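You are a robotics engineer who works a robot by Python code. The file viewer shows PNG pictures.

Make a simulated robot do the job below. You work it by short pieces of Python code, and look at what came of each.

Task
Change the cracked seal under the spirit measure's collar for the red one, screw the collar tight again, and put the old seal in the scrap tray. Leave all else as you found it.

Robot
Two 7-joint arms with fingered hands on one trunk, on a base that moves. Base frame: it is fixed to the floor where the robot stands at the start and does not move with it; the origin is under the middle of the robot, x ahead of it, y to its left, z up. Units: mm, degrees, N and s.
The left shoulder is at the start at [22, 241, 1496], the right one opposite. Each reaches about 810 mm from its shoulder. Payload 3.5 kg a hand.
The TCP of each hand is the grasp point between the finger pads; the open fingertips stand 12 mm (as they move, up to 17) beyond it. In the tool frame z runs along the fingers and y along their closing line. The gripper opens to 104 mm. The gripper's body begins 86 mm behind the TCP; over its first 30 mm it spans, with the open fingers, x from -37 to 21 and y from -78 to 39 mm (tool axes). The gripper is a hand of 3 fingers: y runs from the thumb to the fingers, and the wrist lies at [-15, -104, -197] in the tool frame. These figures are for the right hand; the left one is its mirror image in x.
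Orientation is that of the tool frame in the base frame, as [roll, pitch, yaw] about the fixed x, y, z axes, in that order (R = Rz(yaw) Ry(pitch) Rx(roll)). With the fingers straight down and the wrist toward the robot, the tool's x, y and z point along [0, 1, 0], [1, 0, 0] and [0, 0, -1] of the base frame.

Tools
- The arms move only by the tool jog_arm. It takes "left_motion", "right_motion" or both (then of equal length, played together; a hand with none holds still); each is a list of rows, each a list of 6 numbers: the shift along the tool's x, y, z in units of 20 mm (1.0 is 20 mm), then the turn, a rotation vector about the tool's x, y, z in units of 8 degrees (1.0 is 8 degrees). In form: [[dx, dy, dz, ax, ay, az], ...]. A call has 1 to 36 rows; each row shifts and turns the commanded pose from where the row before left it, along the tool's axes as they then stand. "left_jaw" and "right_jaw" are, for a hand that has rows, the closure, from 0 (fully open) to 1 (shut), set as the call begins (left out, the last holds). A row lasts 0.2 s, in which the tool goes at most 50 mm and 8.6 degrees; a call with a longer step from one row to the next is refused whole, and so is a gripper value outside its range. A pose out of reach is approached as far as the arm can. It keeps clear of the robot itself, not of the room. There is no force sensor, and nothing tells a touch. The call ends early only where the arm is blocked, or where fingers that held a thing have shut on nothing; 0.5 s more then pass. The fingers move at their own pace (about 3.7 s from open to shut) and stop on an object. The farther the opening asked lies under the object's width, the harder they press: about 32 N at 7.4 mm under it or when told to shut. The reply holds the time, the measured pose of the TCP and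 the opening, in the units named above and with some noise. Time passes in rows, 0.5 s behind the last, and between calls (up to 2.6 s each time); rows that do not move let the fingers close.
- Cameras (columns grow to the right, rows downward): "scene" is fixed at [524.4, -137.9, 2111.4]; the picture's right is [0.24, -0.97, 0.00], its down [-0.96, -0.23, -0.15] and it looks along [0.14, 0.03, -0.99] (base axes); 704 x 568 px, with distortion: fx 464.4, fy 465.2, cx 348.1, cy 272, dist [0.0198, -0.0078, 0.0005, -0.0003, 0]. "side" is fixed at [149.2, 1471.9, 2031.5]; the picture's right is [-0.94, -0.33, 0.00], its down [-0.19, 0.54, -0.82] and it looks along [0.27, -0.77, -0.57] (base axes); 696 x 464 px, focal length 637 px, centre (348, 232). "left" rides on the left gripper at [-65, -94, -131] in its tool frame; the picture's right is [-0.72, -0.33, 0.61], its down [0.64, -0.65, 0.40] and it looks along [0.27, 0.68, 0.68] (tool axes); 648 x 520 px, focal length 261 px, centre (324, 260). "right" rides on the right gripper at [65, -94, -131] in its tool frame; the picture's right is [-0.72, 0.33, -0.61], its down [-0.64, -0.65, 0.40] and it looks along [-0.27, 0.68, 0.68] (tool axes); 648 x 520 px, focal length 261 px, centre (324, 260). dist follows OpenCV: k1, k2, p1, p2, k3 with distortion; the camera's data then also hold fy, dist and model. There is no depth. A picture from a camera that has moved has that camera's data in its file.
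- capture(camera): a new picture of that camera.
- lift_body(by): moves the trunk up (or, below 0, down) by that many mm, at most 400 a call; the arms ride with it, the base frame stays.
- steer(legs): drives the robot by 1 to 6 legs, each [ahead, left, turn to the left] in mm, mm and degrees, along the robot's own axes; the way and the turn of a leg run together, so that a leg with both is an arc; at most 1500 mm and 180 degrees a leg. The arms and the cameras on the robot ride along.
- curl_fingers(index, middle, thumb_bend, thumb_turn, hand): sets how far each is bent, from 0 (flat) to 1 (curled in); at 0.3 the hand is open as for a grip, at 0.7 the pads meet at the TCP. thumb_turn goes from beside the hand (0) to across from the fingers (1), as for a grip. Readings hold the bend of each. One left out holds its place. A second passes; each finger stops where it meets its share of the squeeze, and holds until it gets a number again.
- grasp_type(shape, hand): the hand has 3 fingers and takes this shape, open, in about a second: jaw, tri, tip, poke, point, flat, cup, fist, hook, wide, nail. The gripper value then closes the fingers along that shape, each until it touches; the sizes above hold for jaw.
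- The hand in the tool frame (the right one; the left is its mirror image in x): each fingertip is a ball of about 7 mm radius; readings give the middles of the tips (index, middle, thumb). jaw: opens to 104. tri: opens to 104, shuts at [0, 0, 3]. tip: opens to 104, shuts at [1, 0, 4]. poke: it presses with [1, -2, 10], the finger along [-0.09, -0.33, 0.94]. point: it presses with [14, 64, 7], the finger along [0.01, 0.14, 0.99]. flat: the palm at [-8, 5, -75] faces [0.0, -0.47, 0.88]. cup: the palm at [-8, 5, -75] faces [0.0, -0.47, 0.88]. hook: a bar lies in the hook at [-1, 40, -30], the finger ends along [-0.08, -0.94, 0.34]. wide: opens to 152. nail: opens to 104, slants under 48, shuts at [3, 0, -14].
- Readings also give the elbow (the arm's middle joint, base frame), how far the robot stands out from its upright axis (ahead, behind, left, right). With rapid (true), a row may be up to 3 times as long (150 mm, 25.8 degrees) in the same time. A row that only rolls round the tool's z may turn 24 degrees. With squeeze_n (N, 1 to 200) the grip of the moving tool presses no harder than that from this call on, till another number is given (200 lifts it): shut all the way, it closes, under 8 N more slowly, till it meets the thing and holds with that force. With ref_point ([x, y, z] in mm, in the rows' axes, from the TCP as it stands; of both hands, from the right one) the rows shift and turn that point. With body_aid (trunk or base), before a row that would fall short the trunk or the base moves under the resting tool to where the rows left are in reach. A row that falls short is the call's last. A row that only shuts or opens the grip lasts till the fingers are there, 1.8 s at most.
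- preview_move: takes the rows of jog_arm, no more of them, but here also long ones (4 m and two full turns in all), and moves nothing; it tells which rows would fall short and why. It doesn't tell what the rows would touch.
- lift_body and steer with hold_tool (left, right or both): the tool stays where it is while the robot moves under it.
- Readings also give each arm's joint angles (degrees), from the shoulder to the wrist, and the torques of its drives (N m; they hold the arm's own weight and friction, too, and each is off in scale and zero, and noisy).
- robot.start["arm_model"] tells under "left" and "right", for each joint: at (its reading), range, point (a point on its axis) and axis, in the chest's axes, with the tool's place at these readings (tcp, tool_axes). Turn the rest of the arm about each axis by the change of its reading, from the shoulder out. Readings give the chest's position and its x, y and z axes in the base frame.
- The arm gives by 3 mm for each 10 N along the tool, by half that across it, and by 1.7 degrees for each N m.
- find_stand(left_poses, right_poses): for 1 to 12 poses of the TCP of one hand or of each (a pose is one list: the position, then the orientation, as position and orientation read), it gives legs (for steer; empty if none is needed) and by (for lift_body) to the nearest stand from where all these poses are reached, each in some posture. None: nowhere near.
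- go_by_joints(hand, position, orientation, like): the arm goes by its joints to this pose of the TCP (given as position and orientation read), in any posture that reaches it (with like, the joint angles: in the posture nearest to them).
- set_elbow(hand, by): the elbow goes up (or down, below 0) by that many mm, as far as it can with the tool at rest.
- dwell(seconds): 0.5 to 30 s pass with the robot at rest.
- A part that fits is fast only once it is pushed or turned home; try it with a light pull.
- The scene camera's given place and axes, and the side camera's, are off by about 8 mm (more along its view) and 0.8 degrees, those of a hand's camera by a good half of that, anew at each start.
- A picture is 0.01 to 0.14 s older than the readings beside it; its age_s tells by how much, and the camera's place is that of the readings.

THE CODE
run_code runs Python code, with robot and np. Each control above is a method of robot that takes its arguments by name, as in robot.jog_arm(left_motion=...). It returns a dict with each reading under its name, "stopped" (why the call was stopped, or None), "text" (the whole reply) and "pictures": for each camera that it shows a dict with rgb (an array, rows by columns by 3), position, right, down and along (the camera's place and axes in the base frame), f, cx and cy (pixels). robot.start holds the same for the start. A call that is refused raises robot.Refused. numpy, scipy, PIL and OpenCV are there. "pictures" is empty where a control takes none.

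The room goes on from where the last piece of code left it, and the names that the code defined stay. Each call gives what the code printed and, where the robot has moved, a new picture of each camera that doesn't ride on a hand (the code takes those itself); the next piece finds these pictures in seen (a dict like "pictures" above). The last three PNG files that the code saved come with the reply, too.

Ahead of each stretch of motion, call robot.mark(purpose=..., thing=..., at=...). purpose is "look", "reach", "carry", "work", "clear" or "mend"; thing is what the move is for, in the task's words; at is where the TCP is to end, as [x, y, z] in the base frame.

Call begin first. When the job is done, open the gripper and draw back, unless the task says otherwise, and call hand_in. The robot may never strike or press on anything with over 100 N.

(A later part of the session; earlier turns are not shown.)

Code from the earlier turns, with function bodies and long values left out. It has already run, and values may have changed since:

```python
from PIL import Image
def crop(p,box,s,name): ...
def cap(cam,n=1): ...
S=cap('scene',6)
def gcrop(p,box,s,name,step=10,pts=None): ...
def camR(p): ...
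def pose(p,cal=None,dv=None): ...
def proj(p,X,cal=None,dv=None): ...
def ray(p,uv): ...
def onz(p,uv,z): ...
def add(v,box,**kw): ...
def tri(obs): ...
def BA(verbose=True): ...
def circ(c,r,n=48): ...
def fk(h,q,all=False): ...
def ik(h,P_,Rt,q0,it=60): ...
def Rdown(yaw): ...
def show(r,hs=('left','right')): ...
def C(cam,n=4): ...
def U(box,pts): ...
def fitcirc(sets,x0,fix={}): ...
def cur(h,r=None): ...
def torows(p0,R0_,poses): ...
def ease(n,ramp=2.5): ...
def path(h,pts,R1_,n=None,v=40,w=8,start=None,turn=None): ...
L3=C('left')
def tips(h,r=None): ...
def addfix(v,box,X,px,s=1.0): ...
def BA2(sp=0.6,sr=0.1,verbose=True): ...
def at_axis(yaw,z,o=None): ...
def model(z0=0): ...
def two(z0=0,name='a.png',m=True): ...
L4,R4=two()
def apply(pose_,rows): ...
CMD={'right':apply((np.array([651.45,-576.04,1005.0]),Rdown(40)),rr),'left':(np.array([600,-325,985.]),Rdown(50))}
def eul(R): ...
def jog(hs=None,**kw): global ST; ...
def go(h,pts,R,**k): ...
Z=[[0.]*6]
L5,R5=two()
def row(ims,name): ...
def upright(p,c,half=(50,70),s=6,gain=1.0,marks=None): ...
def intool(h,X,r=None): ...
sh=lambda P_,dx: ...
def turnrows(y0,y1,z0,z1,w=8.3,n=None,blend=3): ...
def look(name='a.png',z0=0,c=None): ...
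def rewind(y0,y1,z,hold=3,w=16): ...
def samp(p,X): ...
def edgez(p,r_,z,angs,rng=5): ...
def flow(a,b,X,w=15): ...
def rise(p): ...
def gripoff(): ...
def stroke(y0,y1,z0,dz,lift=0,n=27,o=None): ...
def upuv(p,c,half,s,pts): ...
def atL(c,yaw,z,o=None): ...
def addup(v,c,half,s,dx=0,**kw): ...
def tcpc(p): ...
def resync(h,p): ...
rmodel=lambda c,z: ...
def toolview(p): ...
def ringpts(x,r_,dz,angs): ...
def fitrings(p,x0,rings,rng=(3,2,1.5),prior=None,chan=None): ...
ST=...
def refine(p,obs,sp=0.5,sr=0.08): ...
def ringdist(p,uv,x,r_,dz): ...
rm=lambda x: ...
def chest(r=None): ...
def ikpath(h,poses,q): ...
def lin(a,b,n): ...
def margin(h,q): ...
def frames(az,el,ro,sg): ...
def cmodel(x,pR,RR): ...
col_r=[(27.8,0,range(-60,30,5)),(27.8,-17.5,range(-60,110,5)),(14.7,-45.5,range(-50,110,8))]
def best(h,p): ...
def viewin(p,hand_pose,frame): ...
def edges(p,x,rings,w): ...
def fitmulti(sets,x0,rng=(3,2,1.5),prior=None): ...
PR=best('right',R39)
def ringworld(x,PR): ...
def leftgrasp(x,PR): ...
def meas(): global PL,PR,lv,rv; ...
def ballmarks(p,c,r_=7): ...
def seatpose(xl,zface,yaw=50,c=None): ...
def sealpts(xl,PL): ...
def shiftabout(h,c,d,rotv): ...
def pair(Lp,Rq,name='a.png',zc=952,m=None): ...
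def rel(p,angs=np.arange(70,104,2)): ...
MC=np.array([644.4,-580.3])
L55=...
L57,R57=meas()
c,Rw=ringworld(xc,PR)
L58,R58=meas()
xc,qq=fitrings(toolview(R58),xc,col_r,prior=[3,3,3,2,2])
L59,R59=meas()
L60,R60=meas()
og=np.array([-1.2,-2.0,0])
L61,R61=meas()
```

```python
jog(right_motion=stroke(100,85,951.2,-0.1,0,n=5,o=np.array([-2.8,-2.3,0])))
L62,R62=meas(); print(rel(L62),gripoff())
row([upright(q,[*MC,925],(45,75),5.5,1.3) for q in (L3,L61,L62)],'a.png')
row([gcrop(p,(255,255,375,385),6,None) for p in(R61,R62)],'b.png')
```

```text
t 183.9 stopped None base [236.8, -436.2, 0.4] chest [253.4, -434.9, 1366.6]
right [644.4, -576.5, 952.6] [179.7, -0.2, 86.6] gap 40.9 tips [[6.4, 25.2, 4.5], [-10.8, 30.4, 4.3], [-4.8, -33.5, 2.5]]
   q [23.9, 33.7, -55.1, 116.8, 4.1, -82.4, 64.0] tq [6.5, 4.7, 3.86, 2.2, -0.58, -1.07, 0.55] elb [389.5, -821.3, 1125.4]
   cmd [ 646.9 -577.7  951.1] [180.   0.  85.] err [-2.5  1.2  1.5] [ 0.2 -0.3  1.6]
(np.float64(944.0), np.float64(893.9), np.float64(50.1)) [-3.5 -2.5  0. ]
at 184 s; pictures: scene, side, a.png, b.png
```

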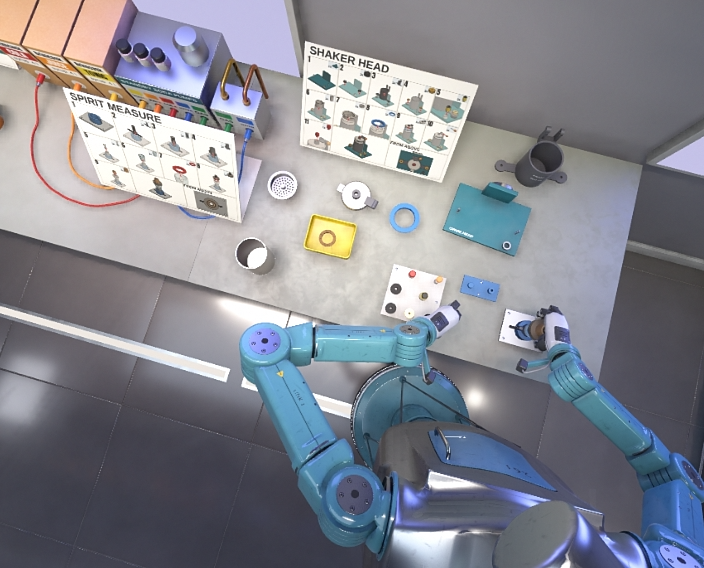

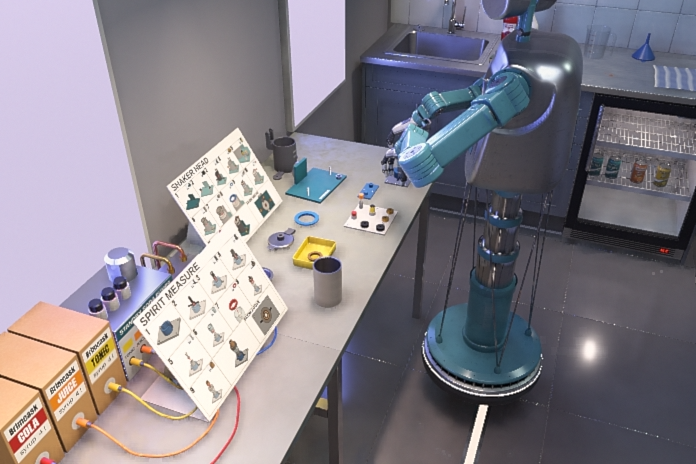

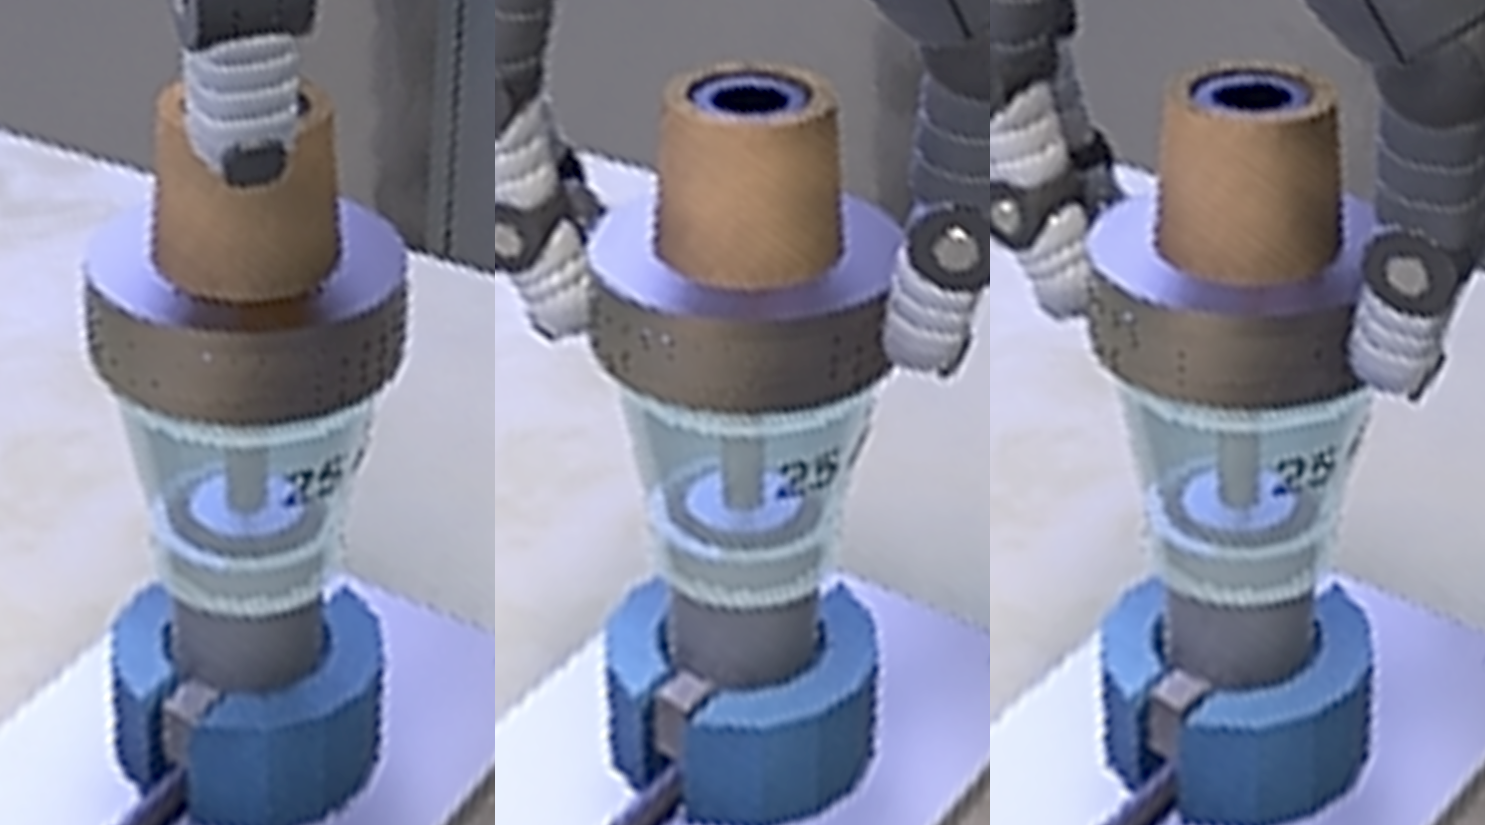

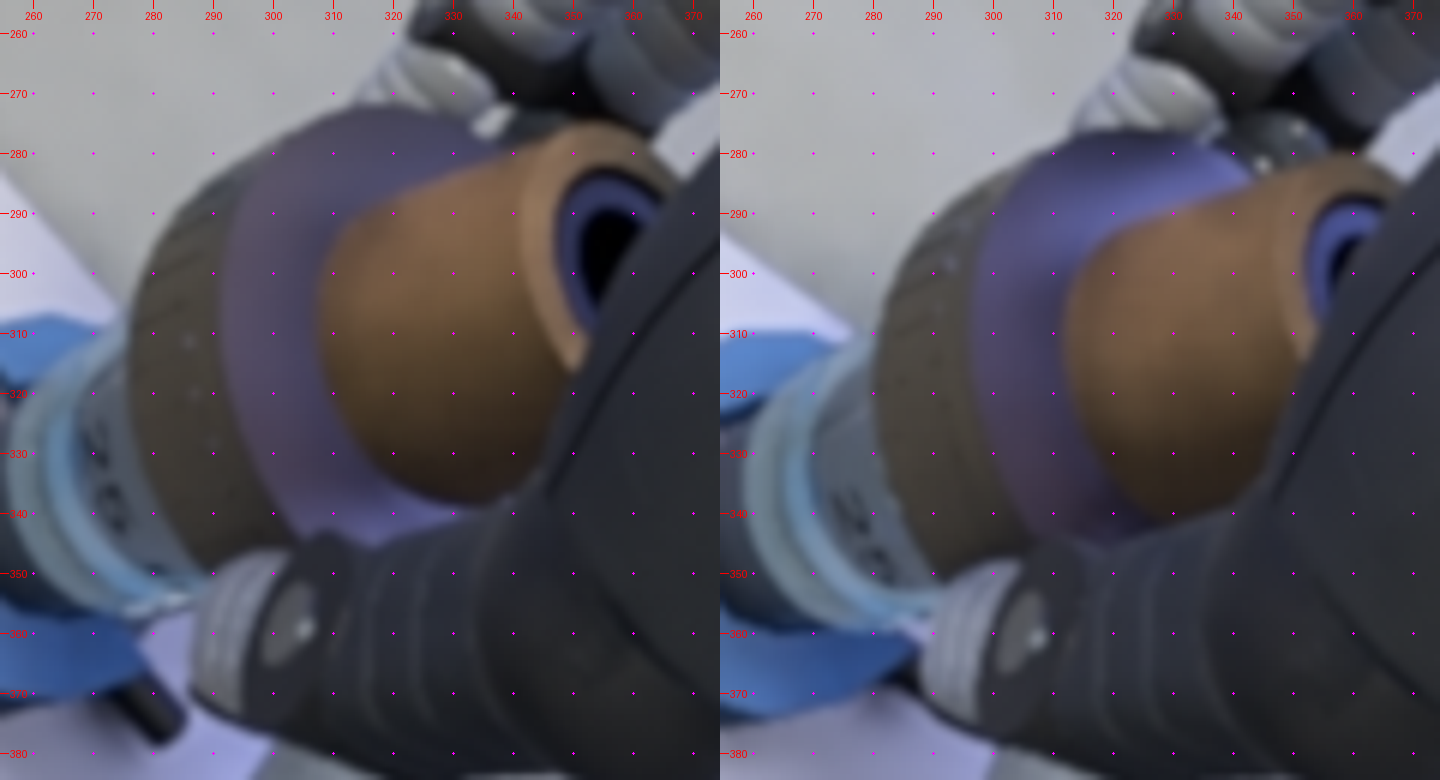

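```python
p,R=CMD['right']; tg=np.array([575,-670,1045.])
rr=Z*4+go('right',[p+[0,-2,55],p+[-5,-8,95],tg],Rdown(95),v=30,turn=(0.3,1))
print(np.array([apply(CMD['right'],rr[:i+1])[0] for i in range(3,len(rr))]))
robot.mark(purpose='clear',thing="spirit measure's collar",at=tg.tolist())
jog(('left','right'),right_motion=rr,right_jaw=0.0)
L63,R63=meas(); print(rel(L63),rel(L4),rel(L3))
print([rel(q,np.arange(95,140,2)) for q in (L3,L63)])
row([upright(q,[*MC,915],(45,85),5.5,1.3) for q in (L3,L63,R63)],'a.png')
Sf=C('scene',6); Df=C('side',6)
dif=np.abs(Sf['rgb'].astype(int)-S['rgb'].astype(int)).max(2)
Image.fromarray(np.clip(dif*4,0,255).astype(np.uint8)).resize((1408,1136)).save('b.png')
row([gcrop(q,(290,170,570,370),2.8,None,50) for q in (S,Sf)],'c.png')
```

```text
[[ 646.9 -577.7  951.1]
 [ 646.9 -578.   959.8]
 [ 646.7 -578.9  979.3]
 [ 646.  -580.6 1006.3]
 [ 642.  -585.7 1032. ]
 [ 626.2 -605.6 1040.7]
 [ 609.4 -626.7 1043.8]
 [ 592.5 -647.9 1044.9]
 [ 580.4 -663.2 1045.1]
 [ 575.  -670.  1045. ]]
t 188.5 stopped None base [236.8, -436.2, 0.4] chest [253.3, -435.5, 1366.0]
left [598.0, -326.6, 984.5] [179.9, 0.2, 50.0] gap 57.1 tips [[-6.4, 35.0, 4.2], [10.9, 35.7, 4.1], [0.8, -36.7, 2.9]]
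   q [56.2, 48.9, -89.5, 124.8, 28.5, -54.3, 48.3] tq [8.66, 1.38, 3.71, 2.26, -0.37, 0.55, 0.03] elb [448.9, 16.1, 1238.8]
right [576.7, -671.2, 1043.7] [-179.8, 0.1, 95.5] gap 103.0 tips [[6.5, 54.0, 3.5], [-10.3, 59.3, 3.9], [-0.1, -60.0, 1.9]]
   q [16.3, 64.0, -41.0, 143.8, 23.6, -77.9, 61.1] tq [4.91, 5.85, 3.78, 2.72, -0.56, 0.34, 0.08] elb [334.9, -938.0, 1225.7]
   cmd [ 575. -670. 1045.] [180.   0.  95.] err [ 1.7 -1.2 -1.3] [-0.1  0.2  0.5]
(np.float64(939.4), np.float64(891.05), np.float64(48.35)) (np.float64(940.3), np.float64(891.9), np.float64(48.4)) (np.float64(939.35), np.float64(891.0), np.float64(48.35))
[(np.float64(939.35), np.float64(891.2), np.float64(48.15)), (np.float64(939.55), np.float64(891.4), np.float64(48.15))]
at 189 s; pictures: scene, side, a.png, b.png, c.png
```

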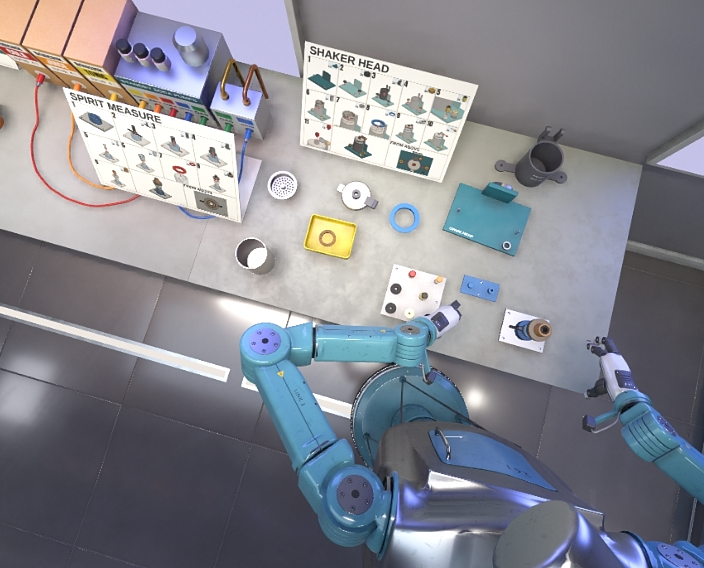

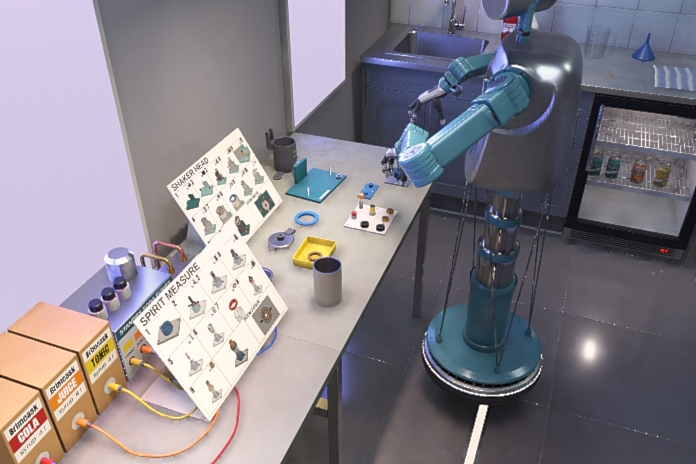

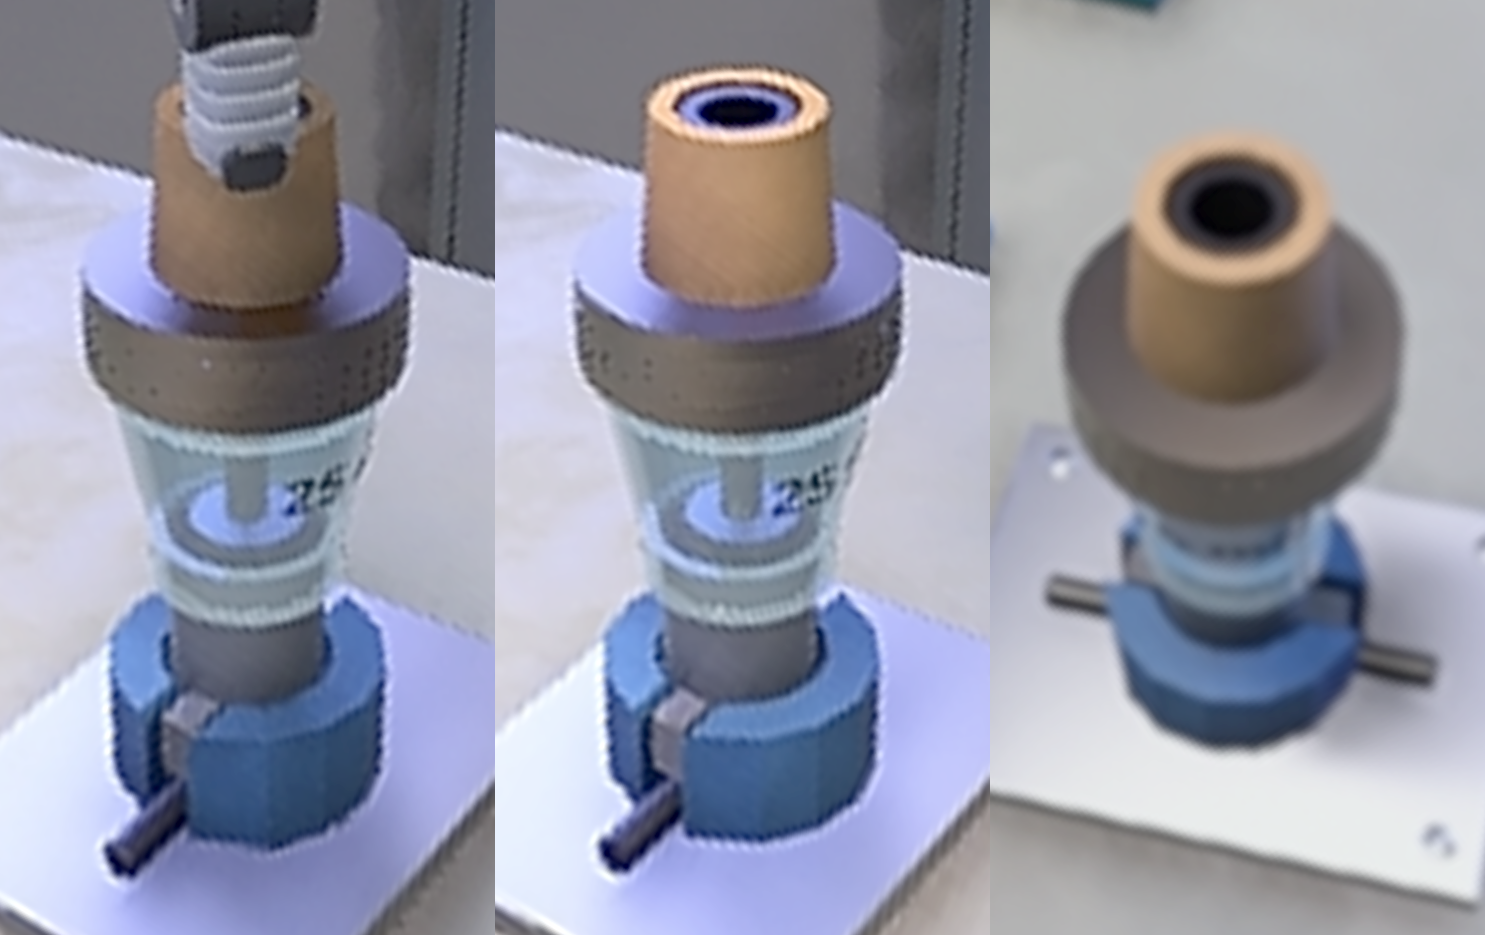

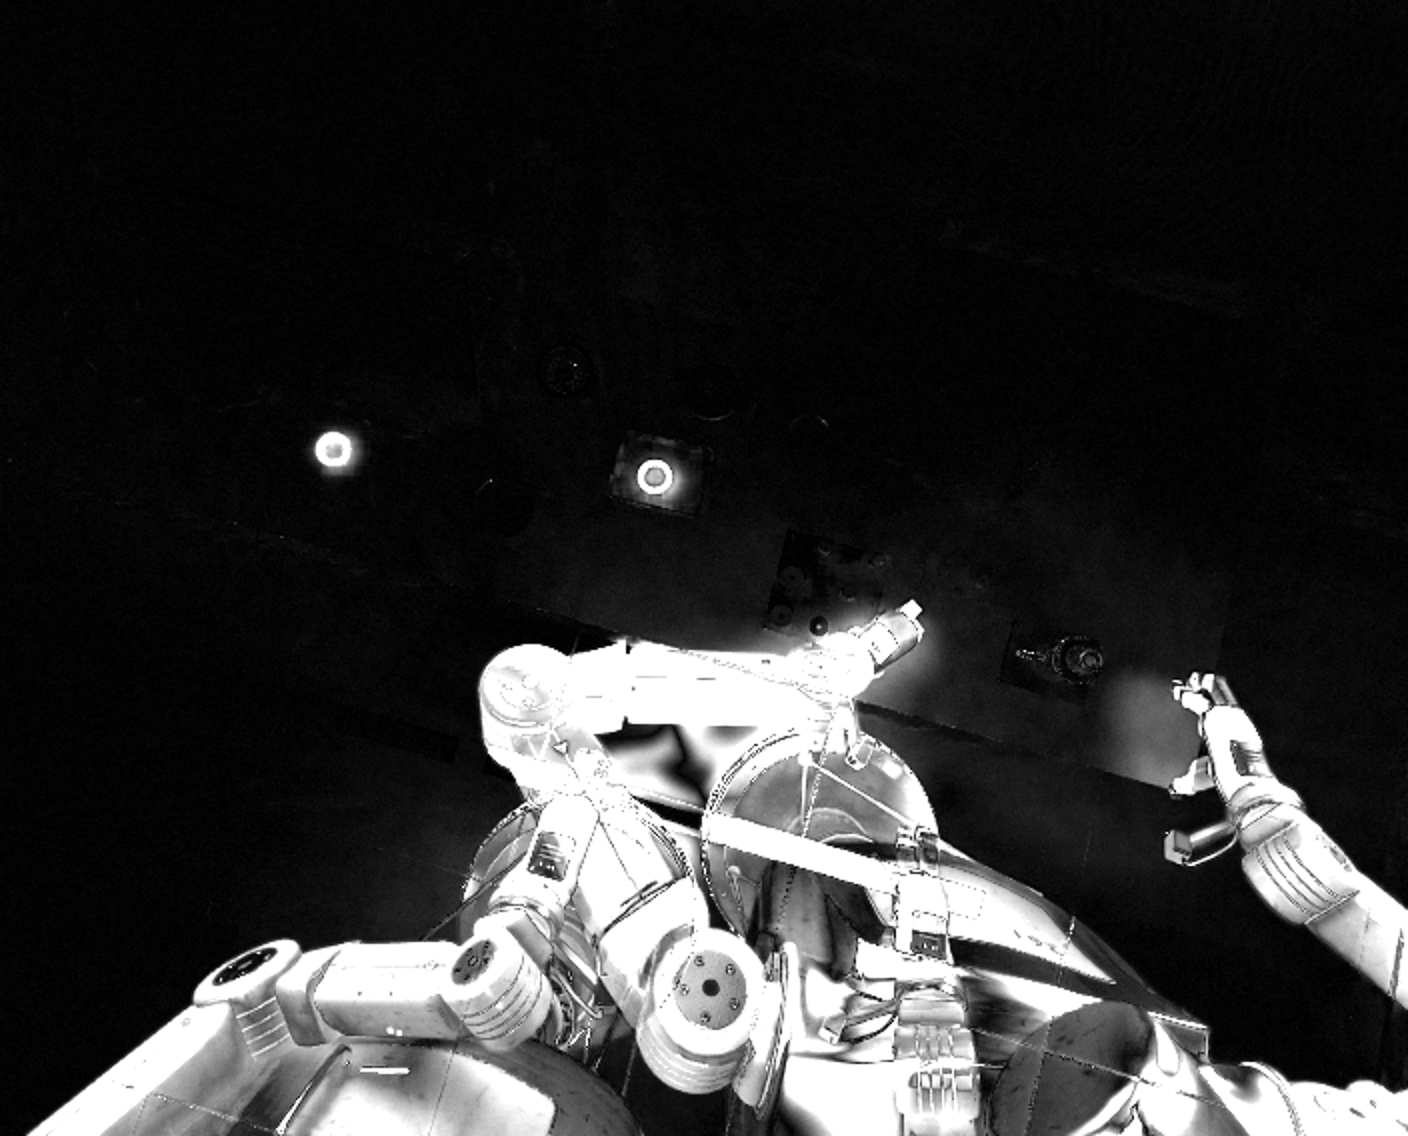

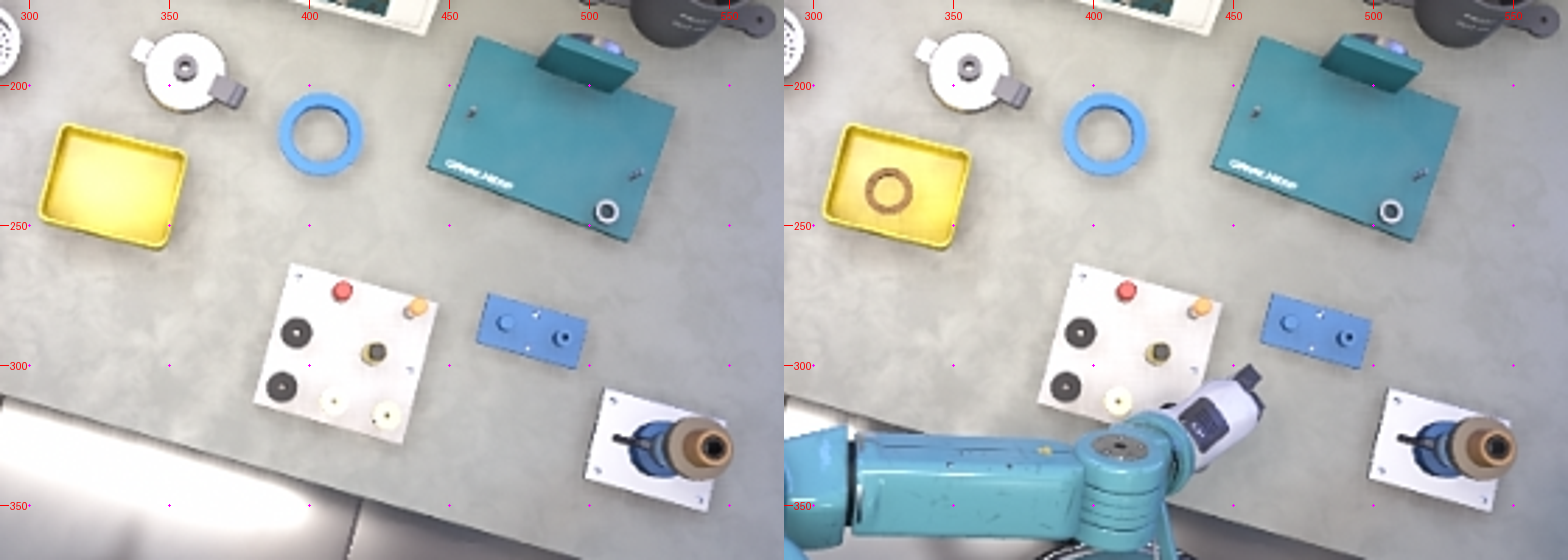

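```python
row([gcrop(q,(200,40,560,520),2,None,100) for q in (L3,L63)],'a.png')
```

```text
at 189 s; pictures: a.png
```

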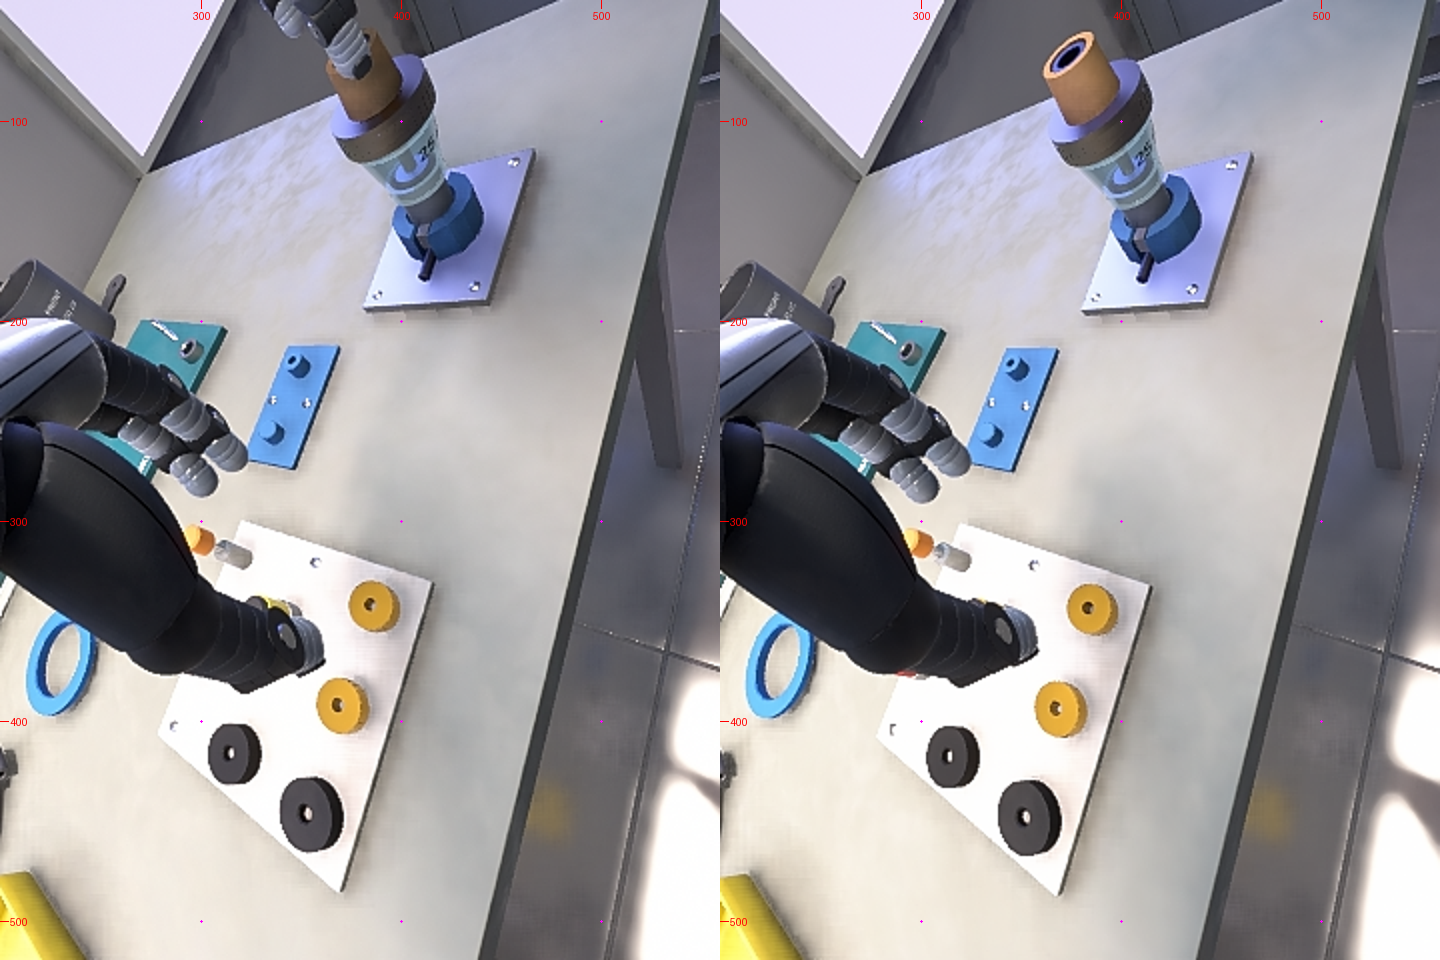

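Request:
hand_in()

```text
Handed in.
```

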